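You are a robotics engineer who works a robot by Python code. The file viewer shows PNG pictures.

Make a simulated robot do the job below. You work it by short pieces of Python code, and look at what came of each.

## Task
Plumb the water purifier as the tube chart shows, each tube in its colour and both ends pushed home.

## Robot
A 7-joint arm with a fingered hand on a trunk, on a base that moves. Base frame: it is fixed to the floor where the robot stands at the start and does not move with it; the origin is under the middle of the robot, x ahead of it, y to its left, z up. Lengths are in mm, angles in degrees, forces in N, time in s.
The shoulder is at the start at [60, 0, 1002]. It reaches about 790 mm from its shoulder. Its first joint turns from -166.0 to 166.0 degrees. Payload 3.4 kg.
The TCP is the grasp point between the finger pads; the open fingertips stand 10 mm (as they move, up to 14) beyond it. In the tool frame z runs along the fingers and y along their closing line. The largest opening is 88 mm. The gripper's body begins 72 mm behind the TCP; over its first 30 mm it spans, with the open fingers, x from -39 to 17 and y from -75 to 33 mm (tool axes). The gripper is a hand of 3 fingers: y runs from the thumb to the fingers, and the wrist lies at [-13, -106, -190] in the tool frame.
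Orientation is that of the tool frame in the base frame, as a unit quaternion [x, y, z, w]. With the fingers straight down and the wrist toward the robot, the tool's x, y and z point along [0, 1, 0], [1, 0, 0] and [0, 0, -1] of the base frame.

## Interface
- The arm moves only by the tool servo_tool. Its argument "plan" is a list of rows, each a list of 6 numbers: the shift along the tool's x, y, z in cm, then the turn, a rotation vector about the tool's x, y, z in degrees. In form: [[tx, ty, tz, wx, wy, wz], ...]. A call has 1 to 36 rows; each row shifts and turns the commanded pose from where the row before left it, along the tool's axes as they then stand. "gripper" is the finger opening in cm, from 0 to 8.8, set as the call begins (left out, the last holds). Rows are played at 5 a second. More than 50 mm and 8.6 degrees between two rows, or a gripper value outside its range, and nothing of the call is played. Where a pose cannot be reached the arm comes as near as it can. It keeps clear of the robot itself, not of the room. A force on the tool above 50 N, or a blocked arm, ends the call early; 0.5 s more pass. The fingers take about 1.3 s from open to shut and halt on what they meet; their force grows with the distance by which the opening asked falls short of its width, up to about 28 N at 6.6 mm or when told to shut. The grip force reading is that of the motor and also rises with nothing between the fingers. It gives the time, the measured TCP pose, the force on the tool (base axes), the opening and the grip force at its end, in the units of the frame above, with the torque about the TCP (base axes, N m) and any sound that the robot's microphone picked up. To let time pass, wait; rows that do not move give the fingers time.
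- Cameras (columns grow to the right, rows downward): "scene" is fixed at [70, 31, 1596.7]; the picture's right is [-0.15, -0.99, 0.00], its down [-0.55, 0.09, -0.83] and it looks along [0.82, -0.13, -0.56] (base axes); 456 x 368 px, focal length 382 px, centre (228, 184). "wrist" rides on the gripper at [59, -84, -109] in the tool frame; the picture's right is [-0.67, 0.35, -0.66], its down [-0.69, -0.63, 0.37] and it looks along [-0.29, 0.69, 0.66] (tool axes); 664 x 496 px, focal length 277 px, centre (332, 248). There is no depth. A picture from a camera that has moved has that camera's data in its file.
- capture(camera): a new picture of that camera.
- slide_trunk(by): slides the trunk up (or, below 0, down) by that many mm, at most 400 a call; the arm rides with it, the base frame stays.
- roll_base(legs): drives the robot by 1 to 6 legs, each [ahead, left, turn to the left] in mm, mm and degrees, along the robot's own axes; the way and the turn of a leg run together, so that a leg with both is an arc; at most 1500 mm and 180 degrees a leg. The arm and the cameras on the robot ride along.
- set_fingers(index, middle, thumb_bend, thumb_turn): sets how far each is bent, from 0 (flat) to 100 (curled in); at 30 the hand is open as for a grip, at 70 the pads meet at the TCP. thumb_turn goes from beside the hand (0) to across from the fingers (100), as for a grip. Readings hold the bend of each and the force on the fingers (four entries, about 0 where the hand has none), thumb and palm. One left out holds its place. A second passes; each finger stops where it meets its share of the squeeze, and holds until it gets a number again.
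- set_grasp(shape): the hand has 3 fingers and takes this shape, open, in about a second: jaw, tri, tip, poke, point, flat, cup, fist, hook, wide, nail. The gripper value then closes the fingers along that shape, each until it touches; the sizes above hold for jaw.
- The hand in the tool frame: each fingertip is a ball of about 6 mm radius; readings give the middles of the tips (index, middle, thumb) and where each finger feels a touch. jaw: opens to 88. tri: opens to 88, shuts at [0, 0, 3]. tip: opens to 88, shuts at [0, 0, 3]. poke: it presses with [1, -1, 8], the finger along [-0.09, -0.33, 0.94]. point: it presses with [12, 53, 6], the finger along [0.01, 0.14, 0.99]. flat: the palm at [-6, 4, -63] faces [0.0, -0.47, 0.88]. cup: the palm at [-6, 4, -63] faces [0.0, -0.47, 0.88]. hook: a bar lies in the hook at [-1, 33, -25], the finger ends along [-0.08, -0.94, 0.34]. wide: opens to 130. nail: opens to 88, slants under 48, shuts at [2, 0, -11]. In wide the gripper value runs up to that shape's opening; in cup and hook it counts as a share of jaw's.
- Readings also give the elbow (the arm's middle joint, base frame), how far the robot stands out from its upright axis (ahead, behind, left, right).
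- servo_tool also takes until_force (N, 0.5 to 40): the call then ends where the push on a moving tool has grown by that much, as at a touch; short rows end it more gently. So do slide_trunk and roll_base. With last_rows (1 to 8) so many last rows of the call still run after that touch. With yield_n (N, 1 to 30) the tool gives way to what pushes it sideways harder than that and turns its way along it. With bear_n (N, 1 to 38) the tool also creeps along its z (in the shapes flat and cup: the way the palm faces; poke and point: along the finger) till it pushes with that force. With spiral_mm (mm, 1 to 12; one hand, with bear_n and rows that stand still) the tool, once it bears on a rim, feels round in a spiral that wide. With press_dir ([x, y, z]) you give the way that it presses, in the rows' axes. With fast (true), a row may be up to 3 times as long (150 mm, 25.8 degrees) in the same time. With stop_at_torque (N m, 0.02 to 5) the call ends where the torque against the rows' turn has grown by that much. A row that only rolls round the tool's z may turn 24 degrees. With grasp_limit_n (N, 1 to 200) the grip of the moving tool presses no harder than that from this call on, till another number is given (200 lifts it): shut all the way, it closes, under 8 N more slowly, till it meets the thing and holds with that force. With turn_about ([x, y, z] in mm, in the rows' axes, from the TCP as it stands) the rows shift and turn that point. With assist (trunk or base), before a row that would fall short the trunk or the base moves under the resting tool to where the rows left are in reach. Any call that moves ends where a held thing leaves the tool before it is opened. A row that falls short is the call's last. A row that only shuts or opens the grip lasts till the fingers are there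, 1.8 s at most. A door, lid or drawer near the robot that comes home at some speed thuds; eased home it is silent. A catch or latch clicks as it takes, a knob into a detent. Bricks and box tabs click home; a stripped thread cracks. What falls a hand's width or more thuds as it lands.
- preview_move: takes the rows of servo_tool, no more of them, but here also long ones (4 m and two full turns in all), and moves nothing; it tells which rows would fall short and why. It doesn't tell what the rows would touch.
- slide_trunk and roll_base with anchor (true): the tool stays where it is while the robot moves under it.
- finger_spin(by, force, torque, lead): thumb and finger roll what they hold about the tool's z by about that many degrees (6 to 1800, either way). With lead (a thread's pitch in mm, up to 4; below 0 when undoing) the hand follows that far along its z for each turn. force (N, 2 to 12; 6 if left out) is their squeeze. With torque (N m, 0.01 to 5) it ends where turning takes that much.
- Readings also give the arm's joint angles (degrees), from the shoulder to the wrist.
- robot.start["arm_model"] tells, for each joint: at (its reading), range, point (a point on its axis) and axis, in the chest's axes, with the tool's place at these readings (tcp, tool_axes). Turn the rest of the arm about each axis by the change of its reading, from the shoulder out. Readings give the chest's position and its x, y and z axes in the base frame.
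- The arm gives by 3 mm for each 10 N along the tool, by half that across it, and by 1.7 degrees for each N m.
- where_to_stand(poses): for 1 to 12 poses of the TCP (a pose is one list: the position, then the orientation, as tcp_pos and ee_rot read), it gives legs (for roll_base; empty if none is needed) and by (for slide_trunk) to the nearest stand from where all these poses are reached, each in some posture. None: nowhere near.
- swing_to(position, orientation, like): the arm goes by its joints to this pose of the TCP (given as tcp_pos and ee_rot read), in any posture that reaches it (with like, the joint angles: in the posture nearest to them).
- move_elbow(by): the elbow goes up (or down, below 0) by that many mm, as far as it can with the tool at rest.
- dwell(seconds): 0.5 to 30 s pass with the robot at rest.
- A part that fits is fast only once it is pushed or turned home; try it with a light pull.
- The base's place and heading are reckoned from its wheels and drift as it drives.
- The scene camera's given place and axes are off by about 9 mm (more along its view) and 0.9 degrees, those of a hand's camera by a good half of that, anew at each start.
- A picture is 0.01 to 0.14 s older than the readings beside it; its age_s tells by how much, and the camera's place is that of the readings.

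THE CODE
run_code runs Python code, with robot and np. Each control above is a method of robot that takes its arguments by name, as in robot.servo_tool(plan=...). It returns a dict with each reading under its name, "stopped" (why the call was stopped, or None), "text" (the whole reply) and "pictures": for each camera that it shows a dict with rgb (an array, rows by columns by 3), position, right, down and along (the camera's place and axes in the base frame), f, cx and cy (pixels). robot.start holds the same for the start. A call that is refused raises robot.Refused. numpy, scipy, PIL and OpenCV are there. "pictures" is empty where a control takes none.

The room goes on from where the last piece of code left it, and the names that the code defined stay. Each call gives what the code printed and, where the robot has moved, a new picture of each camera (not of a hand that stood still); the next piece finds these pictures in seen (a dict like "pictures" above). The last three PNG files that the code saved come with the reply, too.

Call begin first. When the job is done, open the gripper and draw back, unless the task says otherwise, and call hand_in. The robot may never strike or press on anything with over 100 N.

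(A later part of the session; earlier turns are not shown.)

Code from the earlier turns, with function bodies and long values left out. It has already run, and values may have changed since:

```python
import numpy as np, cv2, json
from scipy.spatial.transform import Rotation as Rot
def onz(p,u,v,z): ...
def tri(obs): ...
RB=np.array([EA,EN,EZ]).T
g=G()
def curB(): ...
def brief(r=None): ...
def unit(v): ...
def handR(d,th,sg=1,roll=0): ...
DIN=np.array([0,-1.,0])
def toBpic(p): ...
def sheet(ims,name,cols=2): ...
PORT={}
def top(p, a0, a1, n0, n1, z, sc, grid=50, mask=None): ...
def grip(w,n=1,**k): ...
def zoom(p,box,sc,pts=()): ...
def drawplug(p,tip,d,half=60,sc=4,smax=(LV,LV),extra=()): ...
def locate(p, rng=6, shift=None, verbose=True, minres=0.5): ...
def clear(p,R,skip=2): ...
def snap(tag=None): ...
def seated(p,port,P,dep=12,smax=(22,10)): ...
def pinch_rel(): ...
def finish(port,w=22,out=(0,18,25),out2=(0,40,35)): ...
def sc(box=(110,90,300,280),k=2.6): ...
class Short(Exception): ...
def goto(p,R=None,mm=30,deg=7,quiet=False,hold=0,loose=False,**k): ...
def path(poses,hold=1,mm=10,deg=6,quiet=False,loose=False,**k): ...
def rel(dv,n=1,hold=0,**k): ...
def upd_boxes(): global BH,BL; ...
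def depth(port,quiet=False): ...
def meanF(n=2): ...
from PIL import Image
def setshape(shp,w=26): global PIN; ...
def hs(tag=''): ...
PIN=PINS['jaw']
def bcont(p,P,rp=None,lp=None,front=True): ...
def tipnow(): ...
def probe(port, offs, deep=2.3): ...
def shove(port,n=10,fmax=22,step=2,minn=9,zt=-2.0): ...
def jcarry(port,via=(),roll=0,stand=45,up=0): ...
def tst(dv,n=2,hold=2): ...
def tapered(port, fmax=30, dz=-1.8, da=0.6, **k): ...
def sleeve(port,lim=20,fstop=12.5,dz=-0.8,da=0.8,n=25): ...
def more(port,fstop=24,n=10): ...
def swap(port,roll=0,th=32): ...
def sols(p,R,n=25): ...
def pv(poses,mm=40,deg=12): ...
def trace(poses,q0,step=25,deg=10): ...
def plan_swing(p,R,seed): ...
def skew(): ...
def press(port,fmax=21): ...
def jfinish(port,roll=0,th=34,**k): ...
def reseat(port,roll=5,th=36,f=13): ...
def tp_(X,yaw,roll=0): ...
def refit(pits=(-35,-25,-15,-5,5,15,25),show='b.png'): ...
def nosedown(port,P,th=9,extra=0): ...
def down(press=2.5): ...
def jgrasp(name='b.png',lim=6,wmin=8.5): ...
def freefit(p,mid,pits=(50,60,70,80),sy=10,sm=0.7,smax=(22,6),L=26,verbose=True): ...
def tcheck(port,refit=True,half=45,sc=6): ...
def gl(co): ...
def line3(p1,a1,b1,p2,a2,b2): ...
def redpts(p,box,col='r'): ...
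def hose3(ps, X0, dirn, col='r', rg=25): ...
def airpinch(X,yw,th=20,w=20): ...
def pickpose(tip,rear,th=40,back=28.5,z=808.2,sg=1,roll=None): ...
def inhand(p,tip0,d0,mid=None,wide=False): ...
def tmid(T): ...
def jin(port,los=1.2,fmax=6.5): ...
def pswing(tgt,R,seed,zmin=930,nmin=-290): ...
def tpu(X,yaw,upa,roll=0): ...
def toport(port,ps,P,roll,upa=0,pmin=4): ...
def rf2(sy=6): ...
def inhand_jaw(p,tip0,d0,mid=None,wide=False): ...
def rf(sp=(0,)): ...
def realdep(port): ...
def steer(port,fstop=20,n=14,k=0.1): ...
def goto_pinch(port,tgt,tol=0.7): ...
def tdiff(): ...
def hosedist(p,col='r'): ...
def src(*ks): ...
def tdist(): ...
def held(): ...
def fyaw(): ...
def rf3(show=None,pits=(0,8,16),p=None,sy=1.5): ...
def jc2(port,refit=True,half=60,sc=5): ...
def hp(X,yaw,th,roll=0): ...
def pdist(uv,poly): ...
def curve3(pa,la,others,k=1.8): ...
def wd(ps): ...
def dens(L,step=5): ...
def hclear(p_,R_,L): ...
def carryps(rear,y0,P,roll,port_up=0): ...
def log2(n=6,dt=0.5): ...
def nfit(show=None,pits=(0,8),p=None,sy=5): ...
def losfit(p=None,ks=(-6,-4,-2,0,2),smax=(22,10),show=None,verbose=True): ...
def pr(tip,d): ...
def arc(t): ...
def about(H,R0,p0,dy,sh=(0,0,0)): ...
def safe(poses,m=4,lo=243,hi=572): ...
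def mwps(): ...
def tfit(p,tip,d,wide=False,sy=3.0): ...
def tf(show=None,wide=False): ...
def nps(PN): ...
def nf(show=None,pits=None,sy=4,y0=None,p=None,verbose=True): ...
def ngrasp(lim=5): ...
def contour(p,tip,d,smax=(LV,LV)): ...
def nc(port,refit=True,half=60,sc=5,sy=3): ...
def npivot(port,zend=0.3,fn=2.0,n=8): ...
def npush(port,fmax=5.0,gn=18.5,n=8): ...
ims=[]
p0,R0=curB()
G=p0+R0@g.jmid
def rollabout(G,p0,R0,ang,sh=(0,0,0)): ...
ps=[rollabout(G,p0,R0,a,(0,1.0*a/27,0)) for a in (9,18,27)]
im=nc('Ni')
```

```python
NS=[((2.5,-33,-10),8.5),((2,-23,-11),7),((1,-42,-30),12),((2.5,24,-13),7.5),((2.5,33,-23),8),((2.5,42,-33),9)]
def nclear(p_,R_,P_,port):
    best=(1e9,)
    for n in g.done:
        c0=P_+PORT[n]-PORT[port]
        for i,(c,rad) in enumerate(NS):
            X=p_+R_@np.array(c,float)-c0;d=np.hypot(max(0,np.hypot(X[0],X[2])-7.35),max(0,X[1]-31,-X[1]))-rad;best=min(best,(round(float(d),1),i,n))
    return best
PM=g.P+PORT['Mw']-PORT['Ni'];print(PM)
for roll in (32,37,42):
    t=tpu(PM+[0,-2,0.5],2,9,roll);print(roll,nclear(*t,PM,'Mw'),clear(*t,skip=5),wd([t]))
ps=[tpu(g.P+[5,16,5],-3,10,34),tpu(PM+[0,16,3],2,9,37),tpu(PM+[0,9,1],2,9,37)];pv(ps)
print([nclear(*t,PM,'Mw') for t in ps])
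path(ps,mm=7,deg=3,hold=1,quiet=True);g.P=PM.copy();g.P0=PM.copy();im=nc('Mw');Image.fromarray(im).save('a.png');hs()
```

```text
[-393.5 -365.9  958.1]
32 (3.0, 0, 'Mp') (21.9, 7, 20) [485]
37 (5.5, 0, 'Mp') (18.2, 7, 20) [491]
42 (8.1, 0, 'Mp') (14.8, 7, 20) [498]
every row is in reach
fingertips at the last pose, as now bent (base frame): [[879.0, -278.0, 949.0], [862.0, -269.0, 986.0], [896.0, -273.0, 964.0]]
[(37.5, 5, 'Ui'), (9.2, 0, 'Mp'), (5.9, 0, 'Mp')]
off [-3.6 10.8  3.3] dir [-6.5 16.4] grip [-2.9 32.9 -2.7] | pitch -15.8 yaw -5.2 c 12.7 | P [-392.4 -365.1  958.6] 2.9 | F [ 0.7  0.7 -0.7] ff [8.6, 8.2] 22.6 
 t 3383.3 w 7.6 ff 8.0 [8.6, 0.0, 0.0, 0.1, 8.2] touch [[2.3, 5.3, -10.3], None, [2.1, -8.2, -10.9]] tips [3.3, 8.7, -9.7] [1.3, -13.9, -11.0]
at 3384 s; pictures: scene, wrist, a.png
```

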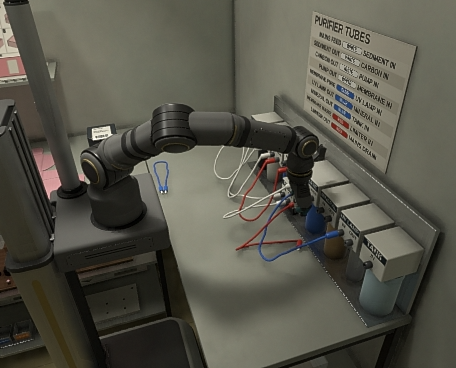

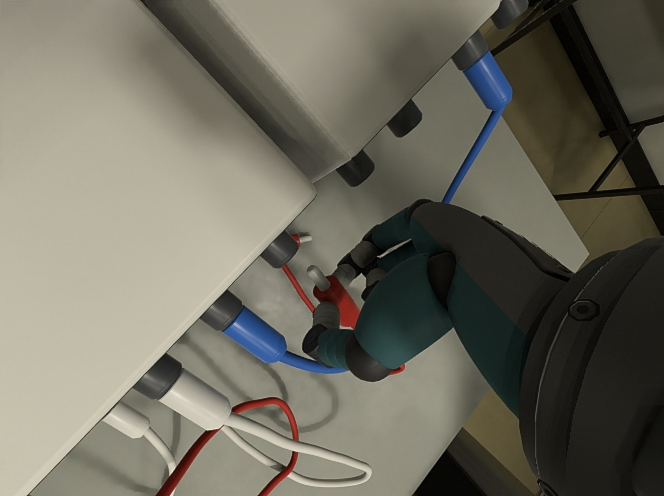

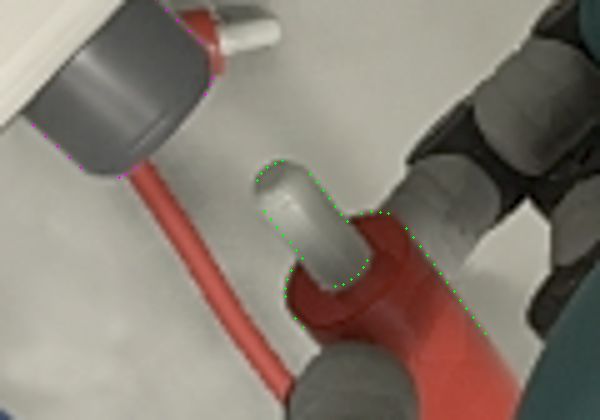

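```python
def nenter(port,A=(0.3,0,0.4)):
    A=np.array(A,float);ims=[]
    rel(A+[0,5,0]-g.off,2,1);ims.append(nc(port))
    for i in range(3):
        rel((A+[0,2.5,0]-g.off)*0.8,1,1);ims.append(nc(port))
        if np.linalg.norm((g.off-A)[[0,2]])<0.8: break
    if np.linalg.norm((g.off-A)[[0,2]])>1.5 or g.c>20: print('not aligned');return ims,False
    for i in range(8):
        rel([0,-1.2,0],1,2);ims.append(nc(port,refit=False))
        if g.F[1]>2.3 or g.off[1]<-4 or not held(): break
    hs();return ims,held() and g.off[1]<-1.2
ims,ok=nenter('Mw');print(ok);sheet(ims[-6:],'a.png',3)
```

```text
off [0.2 5.  0.4] dir [-7.4 17.6] grip [ 1.2 26.9 -6. ] | pitch -17.4 yaw -5.2 c 11.6 | P [-393.  -364.4  959.1] 4.3 | F [0.4 0.2 0.5] ff [8.6, 8.1] 22.6 
off [0.4 3.2 0.6] dir [-7.3 19.3] grip [ 1.5 24.8 -6.3] | pitch -18.9 yaw -6.4 c 13.4 | P [-391.6 -364.8  958.3] 4.1 | F [ 0.6 -0.8  0.2] ff [8.6, 8.2] 22.6 
off [0.3 2.2 1.4] dir [-7.4 19.4] grip [ 1.3 23.8 -5.5] | pitch -18.9 yaw -6.4 c 13.4 | P [-393.2 -365.3  958.3] 2.0 | F [-0.1  0.  -0.4] ff [8.6, 8.3] 22.6 
off [-0.1  1.3  0.8] dir [-7.4 19.4] grip [ 1.  23.  -6.1] | pitch -18.9 yaw -6.4 c 13.4 | P [-392.4 -365.   957.4] 2.3 | F [-0.1  0.4 -0.1] ff [8.6, 8.2] 22.6 
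off [-0.4 -0.4  0.9] dir [-7.4 19.4] grip [ 0.6 21.2 -5.9] | pitch -18.9 yaw -6.4 c 13.4 | P [-392.6 -364.7  958.9] 2.0 | F [-0.4 -0.1  0. ] ff [8.3, 8.3] 22.6 
off [ 0.2 -1.5  1.7] dir [-7.4 19.4] grip [ 1.3 20.1 -5.2] | pitch -18.9 yaw -6.4 c 13.4 | P [-393.4 -364.4  958.1] 2.4 | F [-0.2  0.3 -0.1] ff [8.6, 8.2] 22.6 
off [ 0.9 -2.5  1.6] dir [-7.4 19.4] grip [ 2.  19.1 -5.3] | pitch -18.9 yaw -6.4 c 13.4 | P [-392.7 -364.9  957.6] 2.5 | F [-0.3  1.2 -0.2] ff [8.4, 7.8] 22.6 
off [ 1.  -0.9  2.2] dir [-7.4 19.4] grip [ 2.1 20.8 -4.7] | pitch -18.9 yaw -6.4 c 13.4 | P [-392.6 -366.5  957.1] 6.3 | F [ 0.3  3.3 -0.8] ff [8.0, 8.1] 22.6 
 t 3404.6 w 7.6 ff 7.6 [8.0, 0.0, 0.1, 0.1, 8.1] touch [[2.5, 5.0, -9.5], None, [1.2, -9.0, -10.6]] tips [3.3, 8.7, -9.7] [1.3, -13.9, -11.0] 
False
at 3405 s; pictures: scene, wrist, a.png
```

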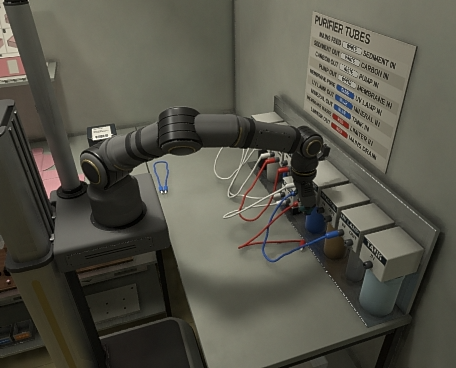

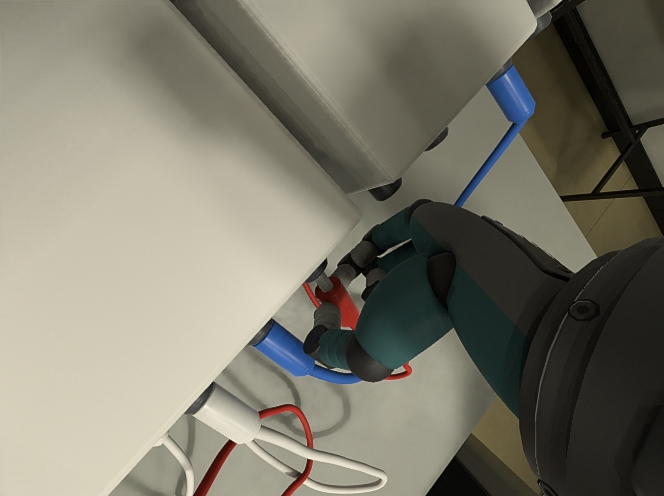

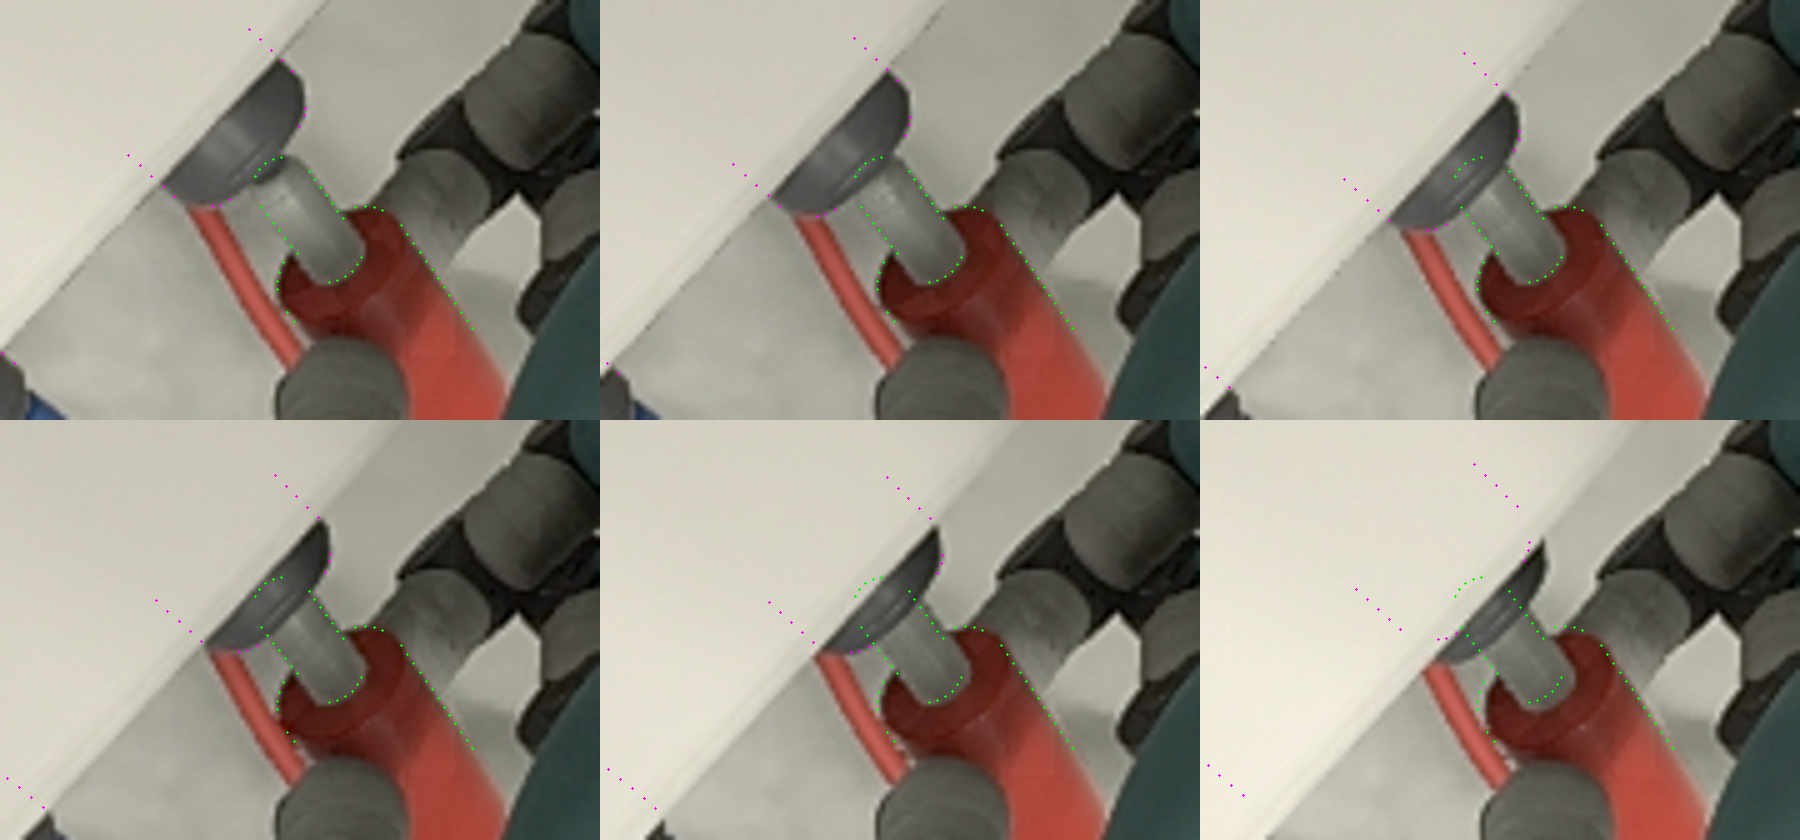

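```python
def Fm(): g.F=np.array(g.r.get('mean force',g.r['force']))@RB;return g.F
def zim(): return zoom(snap(),(265,235,385,335),4)
def npiv2(L=23,fn=2.0,n=5,frac=1.0):
    t,R=curB();d=R@g.dir;tot=np.array([d[0],0,d[2]])*L*frac;ims=[]
    for i in range(n):
        rem=np.linalg.norm(tot)*(1-(i+0.5)/n);dn=np.linalg.norm(tot)/n*rem/L+np.clip((Fm()[1]-fn)*0.3,-0.7,0.6)
        rel(tot/n+[0,dn,0],1,2);print('pivot',curB()[0],Fm(),g.r['finger forces'][:5],tdist());ims.append(zim())
        if not held() or np.linalg.norm(g.F)>7: break
    return ims
ims=npiv2()
for i in range(5):
    rel([np.clip(g.F[0]*0.2,-0.4,0.4),-1.2,np.clip((g.F[2]+1.0)*0.2,-0.4,0.4)],1,2);print('push',curB()[0],Fm(),g.r['finger forces'][:5],tdist());ims.append(zim())
    if g.F[1]>5.5 or not held(): break
sheet(ims,'a.png',4)
```

```text
pivot [-385.  -343.6  942.1] [ 0.5  3.  -1.1] [7.3, 0.0, 0.0, 0.0, 7.2] 23.3
pivot [-385.4 -344.1  945. ] [ 0.6  2.8 -1.6] [7.4, 0.0, 0.0, 0.0, 6.8] 23.3
pivot [-386.5 -342.4  946.6] [ 0.1  1.6 -2. ] [7.4, 0.0, 0.1, 0.0, 6.6] 23.3
pivot [-387.  -342.5  948.1] [-0.2  0.6 -2.1] [7.7, 0.1, 0.1, 0.0, 6.4] 23.0
pivot [-389.2 -343.5  950.7] [-0.9  1.8 -2.6] [8.4, 0.0, 0.0, 0.0, 6.0] 23.5
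push [-387.6 -344.2  949.2] [-0.3  2.9 -2.7] [8.3, 0.0, 0.0, 0.0, 6.2] 23.5
push [-388.2 -345.8  949.9] [-0.2  4.3 -3.2] [8.3, 0.0, 0.0, 0.0, 6.2] 23.5
push [-387.7 -346.   948.6] [-1.2  4.5 -3.9] [9.1, 0.0, 0.0, 0.0, 6.1] 22.2
push [-388.4 -348.2  948.4] [-0.4  3.7 -2.2] [8.8, 0.1, 0.0, 0.0, 6.7] 23.0
push [-388.8 -348.   948.7] [ 0.6  4.3 -0.8] [8.3, 0.1, 0.0, 0.0, 8.2] 22.4
at 3421 s; pictures: scene, wrist, a.png
```

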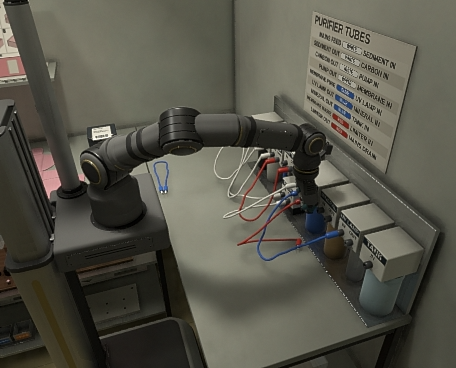

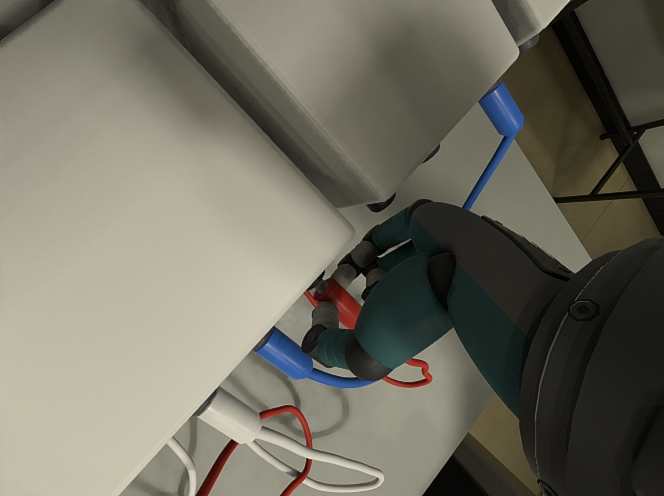

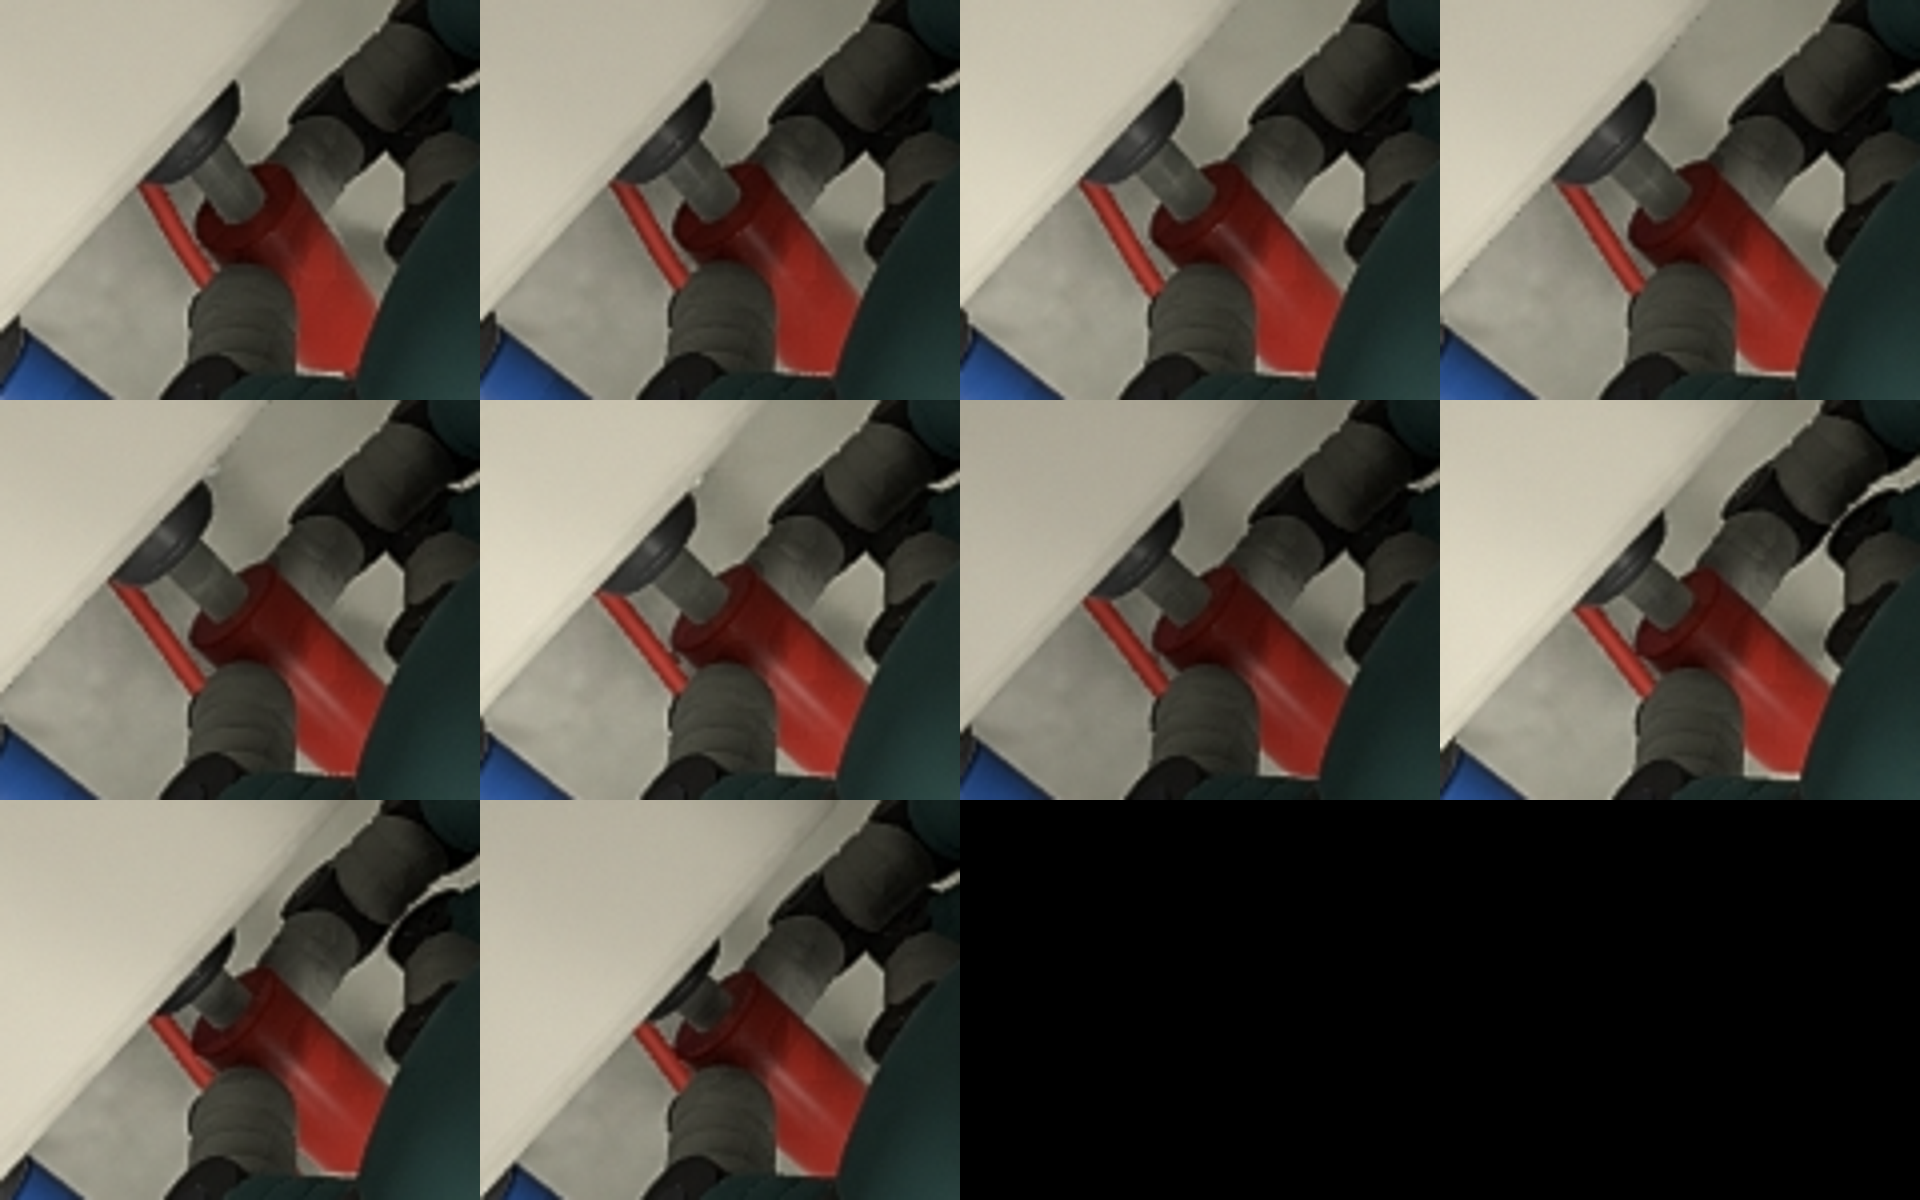

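```python
for i in range(2):
    rel([0,-1.0,0],1,2);print('push',curB()[0],Fm(),g.r['finger forces'][:5],tdist())
    if g.F[1]>6: break
g.P=np.array([-392.9,-365.2,958.3])
def swap2(port,roll=0,th=34,w=22):
    rel([0,max(0,g.F[1]*0.4),0],2,1);grip(w,3,grasp_limit_n=200);print('open',tdist(),g.r['finger forces'][:5])
    if tdist()<28: raise Short('not open')
    p0,R0=curB();rel(-R0[:,2]*24+[0,5,0],3,0);P=PORT[port]
    R=handR(DIN,th,1,roll);goto(P+[0,75,60],R,quiet=True,mm=20)
    setshape('tip',21)
    goto(P+[0,24,0]-R@PIN-R[:,2]*24,R,quiet=True,hold=2,mm=15)
    p=snap();f=locate(p,minres=0.35,verbose=False);g.P=f(P) if f else g.P
    tp,d=seated(p,port,g.P,7.5);Image.fromarray(drawplug(p,tp,d,half=70,sc=4,smax=(22,10))).save('b.png');g.dep=-(tp-g.P)[1]
    if not 4<g.dep<13.5: raise Short('plug not where expected')
    e=g.P+[0.5,24,0]-R@PIN;print('clear',clear(e,R),clear(e+[0,-8,0],R))
    goto(e,R,quiet=True,hold=1,mm=8)
swap2('Mw',8,34);goto_pinch('Mw',[0.8,32.5-g.dep,0.3])
grip(0,4,grasp_limit_n=20);hs();print(tdiff(),tdist(),meanF())
```

```text
push [-389.6 -348.8  948.6] [-0.2  5.7 -0.4] [7.8, 0.0, 0.1, 0.0, 7.8] 22.5
push [-389.7 -349.3  949.1] [-0.1  6.4 -1.5] [7.7, 0.0, 0.1, 0.1, 7.0] 22.5
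open 35.2 [0.2, 0.0, 0.1, 0.0, 0.0]
seat [ 0.  -6.4 -0.1] [ -1.  -57.2   2.6] 6.6
clear (6.5, 3, 25) (5.3, 3, 25)
pinch at [ 0.8 25.6  0. ]
 t 3437.0 w 10.7 ff 9.1 [8.1, 0.0, 0.1, 0.1, 7.6] touch [[0.7, 7.2, 3.6], None, [-0.1, -7.1, 2.3]] tips [1.1, 10.7, 3.0] [0.4, -12.2, 1.7] 
[array([-0.4, -3.5,  0.6]), array([-0.5,  5.1,  0.6])] 22.9 [-0.3  0.4 -0.2]
at 3438 s; pictures: scene, wrist, b.png
```

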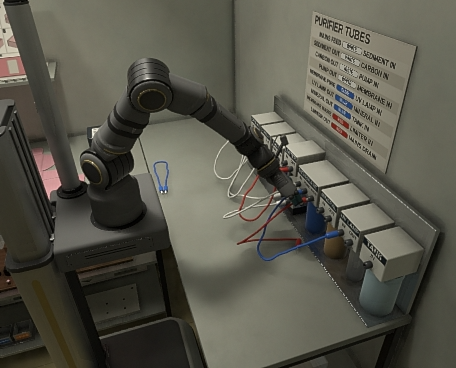

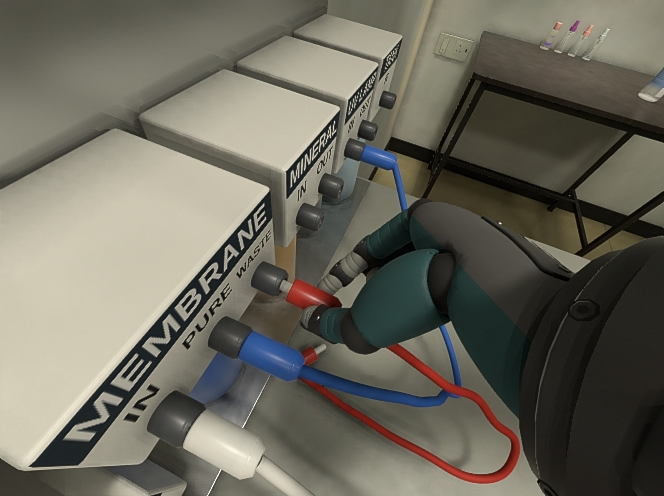

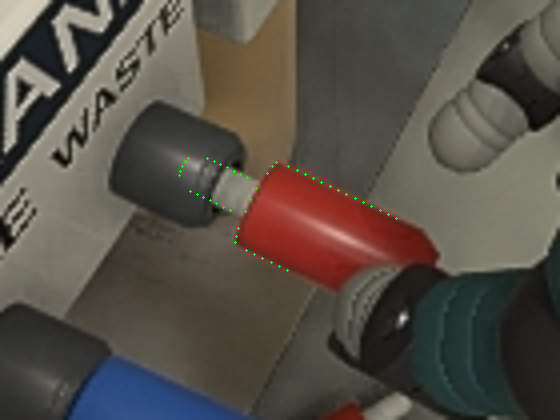

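```python
ok=press('Mw');print('snapped',ok);hs()
if ok: finish('Mw',w=20);upd_boxes()
```

```text
[-0.6  0.2  0.3]
   depth 6.5 lat [ 0.1 -0.2] dir [-1.5  3.3] c 7.6 F [-0.6  0.2  0.3] w 10.8 8.8 
  dep 6.5 dir [-0.5  3.9] F [-0.3  2.7  0.2] pinch [ 0.1 24.2  1.1] w 9.3 10.7 
  dep 6.4 dir [-0.9  3.1] F [0.3 3.3 0.1] pinch [ 0.4 23.8  1.3] w 9.5 19.9 
  dep 6.5 dir [-0.6  2.8] F [ 0.4  6.7 -0.2] pinch [-0.  23.2  1.7] w 9.2 19.6 
  dep 7.3 dir [0.3 2.8] F [0.8 7.8 0. ] pinch [-0.3 22.5  2. ] w 9.1 19.8 
  dep 7.5 dir [-0.8  0.5] F [ 0.4 10.6  0.1] pinch [-0.  21.7  2.6] w 9.1 20.0 
   depth 7.9 lat [ 0.1 -0.1] dir [0.2 1.5] c 6.8 F [ 1.1 10.2  0.9] w 8.1 28.2 
  dep 8.0 dir [-1.6  1.5] F [ 0.8 11.4  1. ] pinch [ 0.3 21.1  2.8] w 8.2 27.9 
  dep 8.0 dir [0.6 0.9] F [-1.6  7.5  8.6] pinch [-1.1 17.2  6.7] w 7.6 5.2 
snapped False
 t 3455.8 w 7.6 ff 5.2 [6.3, 0.1, 0.0, 0.1, 5.8] touch [[-0.7, 5.0, 6.1], None, [-1.2, -4.3, 5.2]] tips [1.4, 6.7, 2.8] [0.9, -6.9, 1.2]
at 3456 s; pictures: scene, wrist, a.png
```

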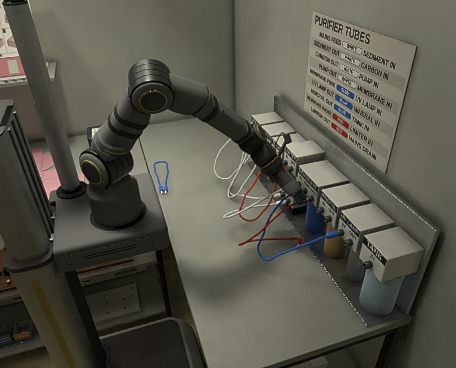

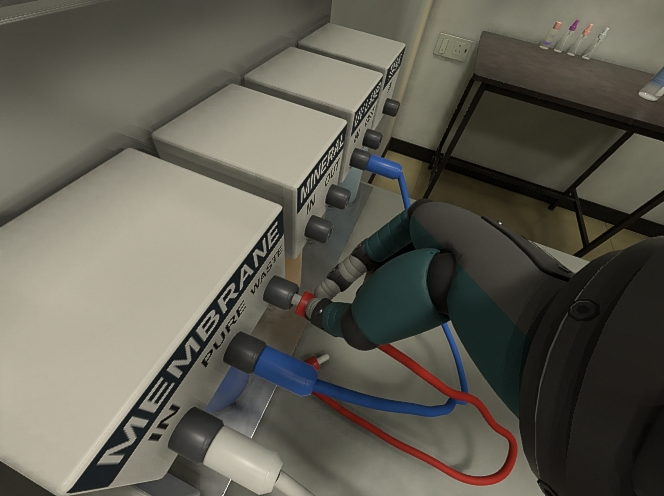

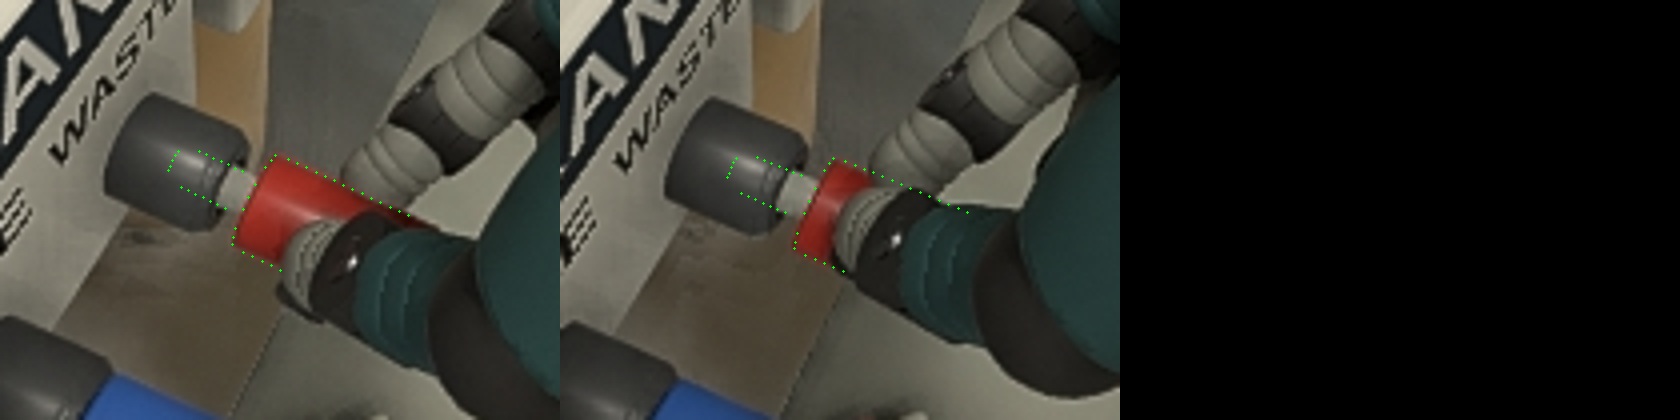

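```python
rel([0,2,2],1,0);grip(21,4,grasp_limit_n=200);print(tdist())
rel([0,6,0],2,1);depth('Mw');goto_pinch('Mw',[0.6,32.5-g.dep,-1.0])
grip(0,4,grasp_limit_n=20);hs();print(tdiff(),tdist(),meanF())
```

```text
33.3
   depth 8.3 lat [ 0.2 -0.2] dir [-0.4  2.9] c 8.3 F [-0.6 -0.2 -0.2] w 20.8 0.0 
pinch at [ 0.8 24.  -0.7]
 t 3463.1 w 9.3 ff 8.8 [8.6, 0.0, 0.0, 0.0, 7.3] touch [[-0.9, 6.7, 3.6], None, [-0.6, -7.9, 2.4]] tips [1.3, 9.8, 4.0] [1.5, -12.6, 1.3] 
[array([-2.2, -3.1, -0.4]), array([-2.1,  4.7,  1.1])] 22.4 [-1.1  0.3  1.1]
at 3464 s; pictures: scene, wrist
```

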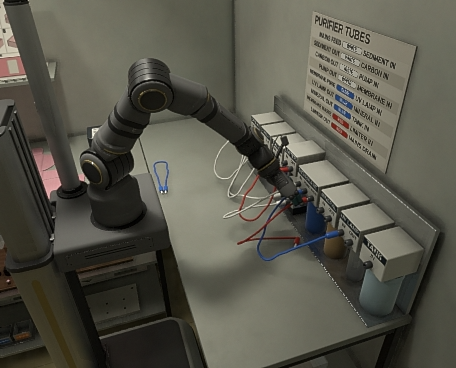

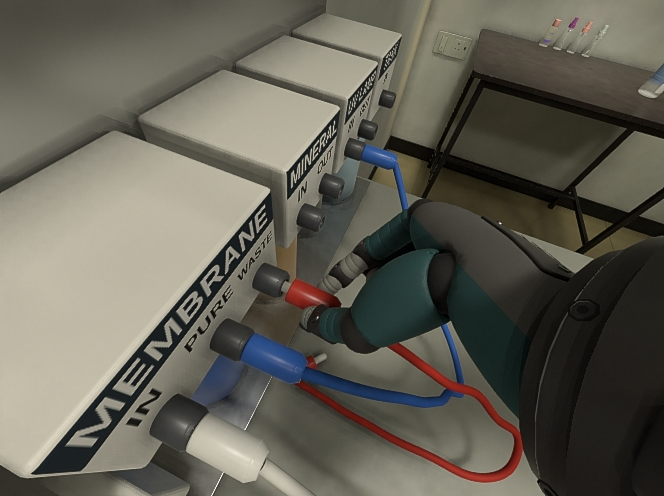

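```python
grip(19,3,grasp_limit_n=200);goto_pinch('Mw',[0.6,33-g.dep,-2.1],tol=0.5)
grip(0,5,grasp_limit_n=20);hs();print(tdiff(),tdist(),meanF(),pinch_rel())
```

```text
pinch at [ 0.7 24.9 -2.1]
 t 3469.4 w 10.0 ff 19.7 [17.3, 0.0, 0.0, 0.0, 18.0] touch [[1.1, 8.1, 1.3], None, [0.7, -6.5, 1.2]] tips [-0.3, 11.0, 2.3] [0.4, -9.2, 2.4] 
[array([ 1.4, -2.9, -1. ]), array([ 0.3,  2.7, -1.2])] 20.2 [ 0.8  0.3 -0.1] [ 1.  25.3 -2.7]
at 3471 s; pictures: scene, wrist
```

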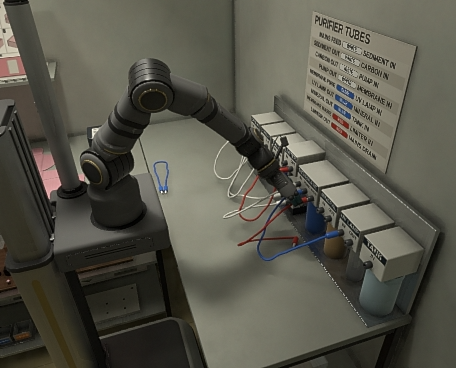

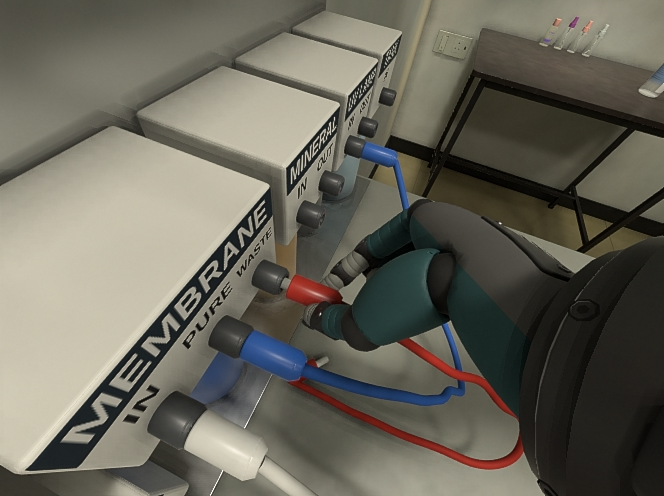

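```python
ok=press('Mw');print('snapped',ok);hs()
if ok: finish('Mw',w=20);upd_boxes()
```

```text
[0.7 0.2 0.4]
   depth 7.9 lat [ 0.2 -0.3] dir [1.3 0.7] c 7.7 F [0.7 0.2 0.4] w 10.0 20.2 
  dep 7.9 dir [1.7 1. ] F [ 1.   2.7 -0.1] pinch [ 0.7 24.3 -2.3] w 10.0 20.3 
  dep 8.1 dir [2.1 1.7] F [0.4 4.8 0. ] pinch [ 0.7 24.2 -2.4] w 10.4 20.3 
  dep 7.9 dir [1.5 0.4] F [0.6 8.1 0.2] pinch [ 0.7 23.5 -2.3] w 10.4 20.2 
  dep 7.9 dir [1.8 0. ] F [ 0.3 11.6 -0.1] pinch [ 0.5 22.9 -2.1] w 10.4 20.0 
   depth 8.3 lat [ 0.2 -0.2] dir [3.3 1.7] c 8.8 F [ 0.8 11.7  0.2] w 9.7 28.2 
  dep 8.5 dir [2.6 1. ] F [ 0.2 14.   0. ] pinch [ 0.9 22.4 -2.4] w 9.7 28.5 
   ** 3478.1 heard: snap
  dep 12.6 dir [3.2 3.6] F [ 0.1 10.9 -0.4] pinch [ 1.4 19.1 -2.7] w 9.7 28.1 ['heard: snap']
  dep 12.8 dir [3.2 3. ] F [-0.1 12.2 -0.3] pinch [ 1.4 18.8 -2.2] w 9.7 28.0 
  dep 12.9 dir [3.4 3.4] F [-0.4 15.2 -0.1] pinch [ 1.6 18.2 -2.4] w 9.7 28.8 
snapped True
 t 3480.6 w 9.7 ff 28.8 [26.3, 0.1, 0.0, 0.0, 26.4] touch [[1.2, 7.8, 1.8], None, [0.1, -5.8, 0.6]] tips [-0.3, 11.0, 2.3] [-0.3, -8.5, 1.1] 
seat [  0.3 -12.8  -0.3] [  0.8 -57.3   1.6] 11.1
DONE ['Mp', 'Ui', 'Po', 'Mi', 'Pi', 'Co', 'So', 'Ci', 'Dr', 'Lo', 'Fe', 'Si', 'Mw']
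at 3486 s; pictures: scene, wrist, a.png, b.png
```

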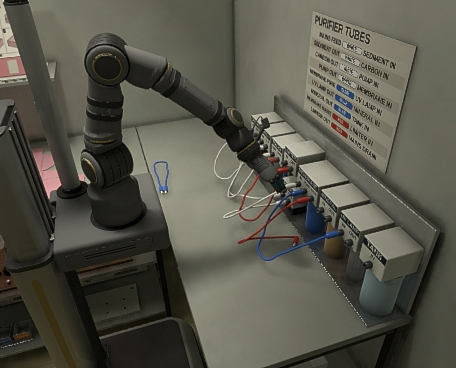

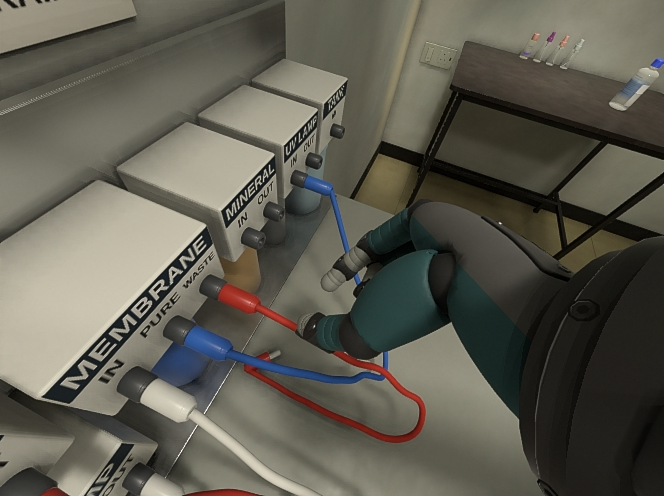

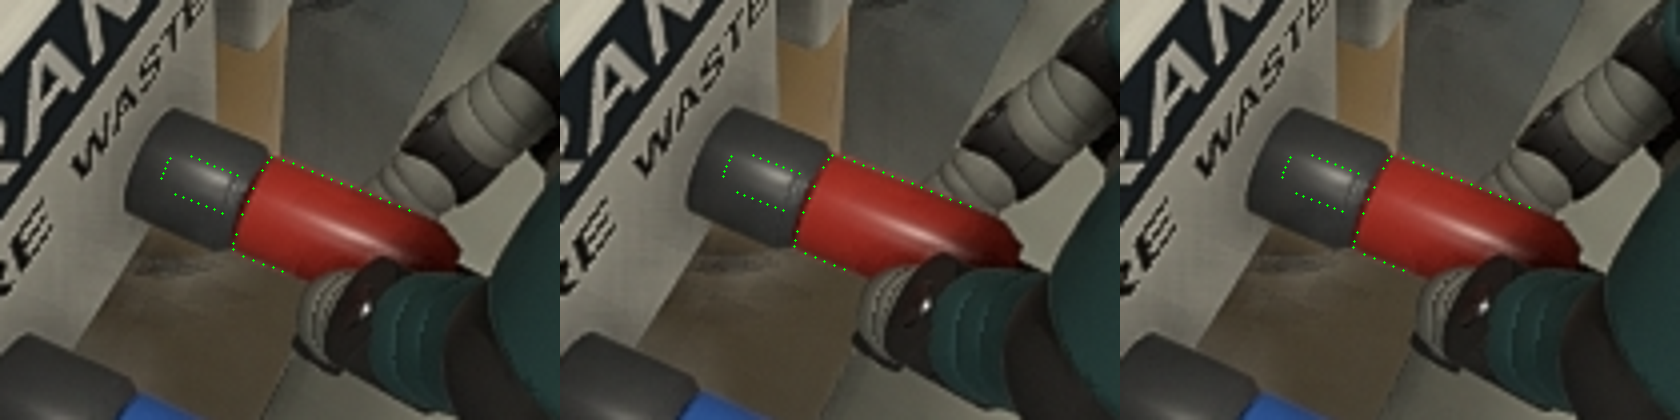

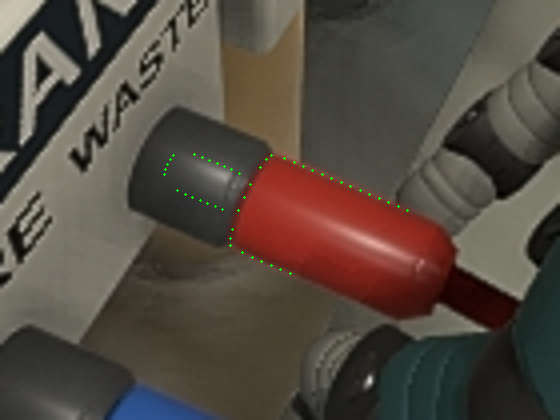

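```python
p0_=snap()
path(safe([hp((-410,-235,1000),10,15,8),hp((-440,-215,960),35,10,12)]),mm=20,hold=2,quiet=True);brief();p1=snap()
Image.fromarray(top(p1,-520,-220,-380,-80,805,3.2,20)).save('a.png');Image.fromarray(sc((215,180,335,290),7)).save('b.png')
```

```text
t 3488.8 B [-443.  -213.5  959.2] F [ 0.5  0.4 -0.6] w 21.9 ff 0.1 q [  83.   16.   57.  127.  136.  -23. -113.]
at 3489 s; pictures: scene, wrist, a.png, b.png
```

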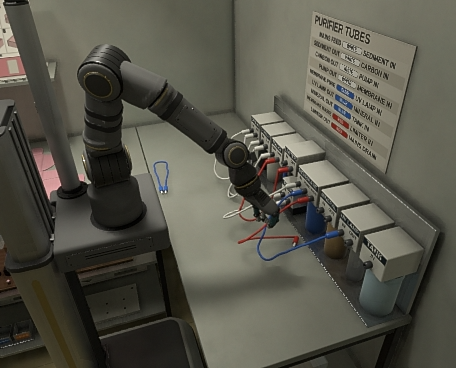

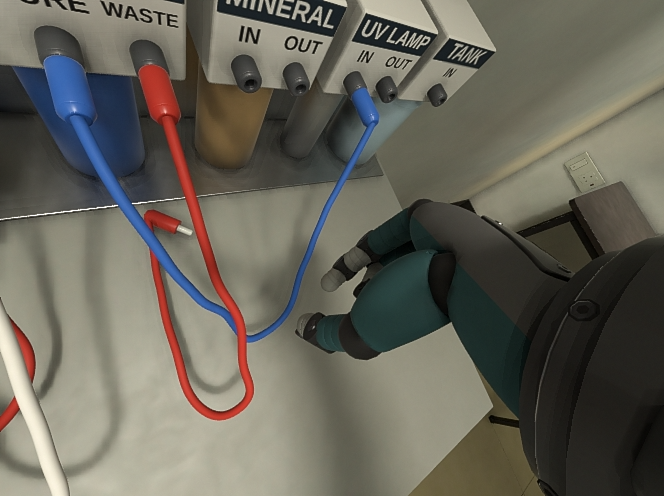

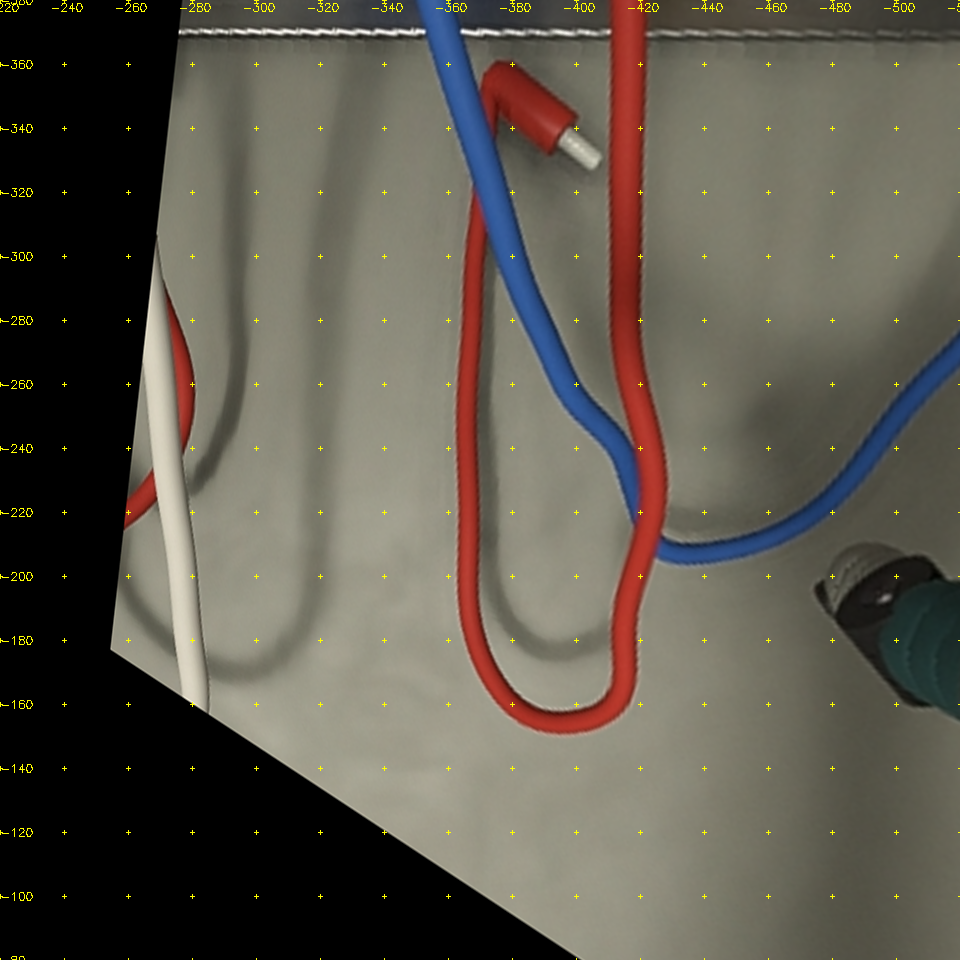

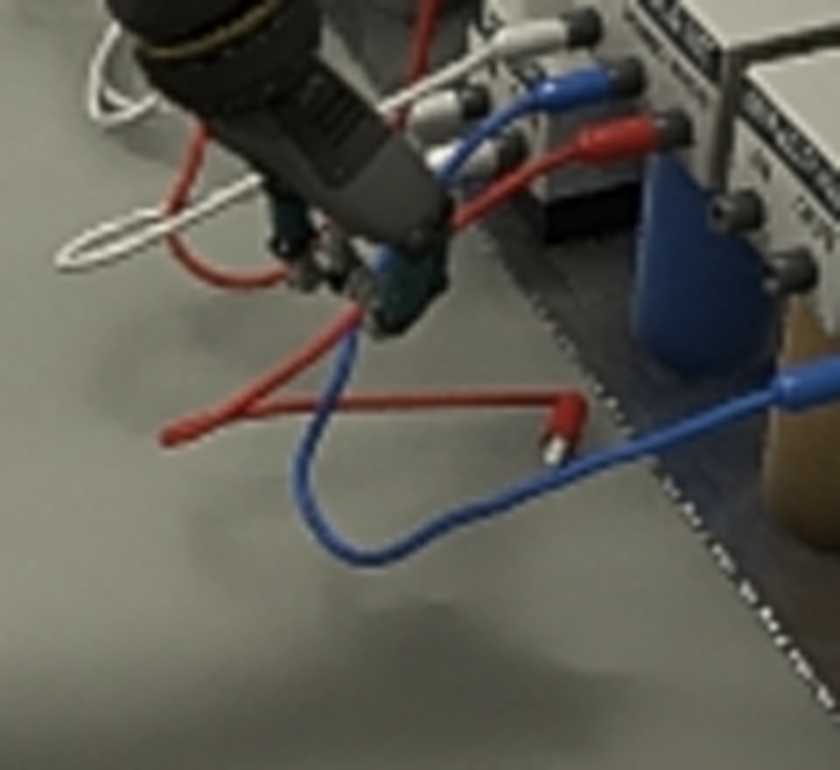

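```python
l1=[(155,260),(163,305),(172,345),(182,380),(195,402),(215,415),(238,410),(249,390),(243,355),(238,320),(222,285),(195,215),(170,125)]
l0=[(247,368),(285,393),(330,415),(365,428),(395,439),(413,432),(422,412),(412,392),(390,378),(360,362),(335,348),(300,328),(258,307)]
X=curve3(p1,l1,[(p0_,l0)],k=1);RL=X.copy()
```

```text
[-370.  -308.7  804.5] 0.0
[-368.4 -228.5 1009.6] 0.0
[-365.6 -226.2  846.1] 0.0
[-366.  -200.2  861. ] 0.0
[-369.8 -183.9  869. ] 0.0
[-379.6 -167.6  853.5] 2.3
[-397.4 -158.3  830.5] 0.0
[-404.7 -174.2  865.4] 0.0
[-402.3 -201.2  900.7] 0.0
[-407.5 -224.   892.5] 0.0
[-399.8 -245.9  920.4] 0.0
[-392.2 -279.9  952.6] 0.0
[-392.7 -329.8  960.7] 0.0
at 3489 s; pictures: none, as the robot has not moved
```

```python
S=toBpic(robot.capture(camera='scene')['pictures']['scene']);f=lambda L:[(215+(u+0.5)/7-0.5,180+(v+0.5)/7-0.5) for u,v in L]
print(tri([(p1,152,215),(S,*f([(570,402)])[0])]),onz(p1,152,215,807.7),tri([(p1,170,125),(S,*f([(582,152)])[0])]))
RL=curve3(p1,l1[:6],[(S,f([(560,400),(400,402),(260,410),(210,425),(168,440)]))],k=1);print()
RU=curve3(p1,l1[6:],[(S,f([(168,440),(230,405),(300,355),(360,318),(460,220),(580,152)]))],k=1)
```

```text
(array([-378.7, -363.8,  802.6]), [7.2, 7.2]) [-377.7 -353.4  807.7] (array([-394.3, -346.1,  952.2]), [7.0, 7.0])
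[-369.9 -304.7  816.9] 0.0
[-366.7 -261.7  824.1] 0.0
[-365.3 -227.1  829.6] 0.1
[-365.5 -198.4  827.1] 0.0
[-369.9 -179.4  832.7] 2.1
[-379.8 -166.6  848.1] 5.1

[-394.3 -164.3  860.3] 4.1
[-404.8 -174.1  865. ] 0.0
[-406.1 -199.9  877.6] 0.0
[-407.3 -223.9  894. ] 0.0
[-403.  -249.5  901.5] 0.1
[-395.9 -290.7  929.2] 0.0
[-394.2 -337.5  951.6] 0.0
at 3489 s; pictures: none, as the robot has not moved
```

```python
t=hp((-372,-190,945),0,12,-8);print(pswing(t[0],t[1],[-30,20,-30,130,-10,30,100],zmin=905))
path(safe([hp((-364,-205,872),0,12,-8)]),mm=10,hold=2,quiet=True);brief();p2=snap()
X,s=hose3([p1,p2],np.array([-365.5,-215,837.]),DIN,'r',rg=14);print(X,s)
Image.fromarray(zoom(p2,(150,150,450,450),3,[(X,3.2)])).save('a.png')
```

```text
[-78.  41. -78. 138. -14.  26. 112.] 0.0 min [-444.3 -244.   826.4] max [-316.  -168.4  958.5]
worst clearance (36.3, 6, 'table')
not swung
False
t 3491.6 B [-364.2 -201.8  876. ] F [-0.6 -0.1 -0.1] w 21.9 ff 0.0 q [ 32.  35.  38. 132.  89. -65.  -9.] 
[-367.5 -215.   850.5] -25.3
at 3492 s; pictures: scene, wrist, a.png
```

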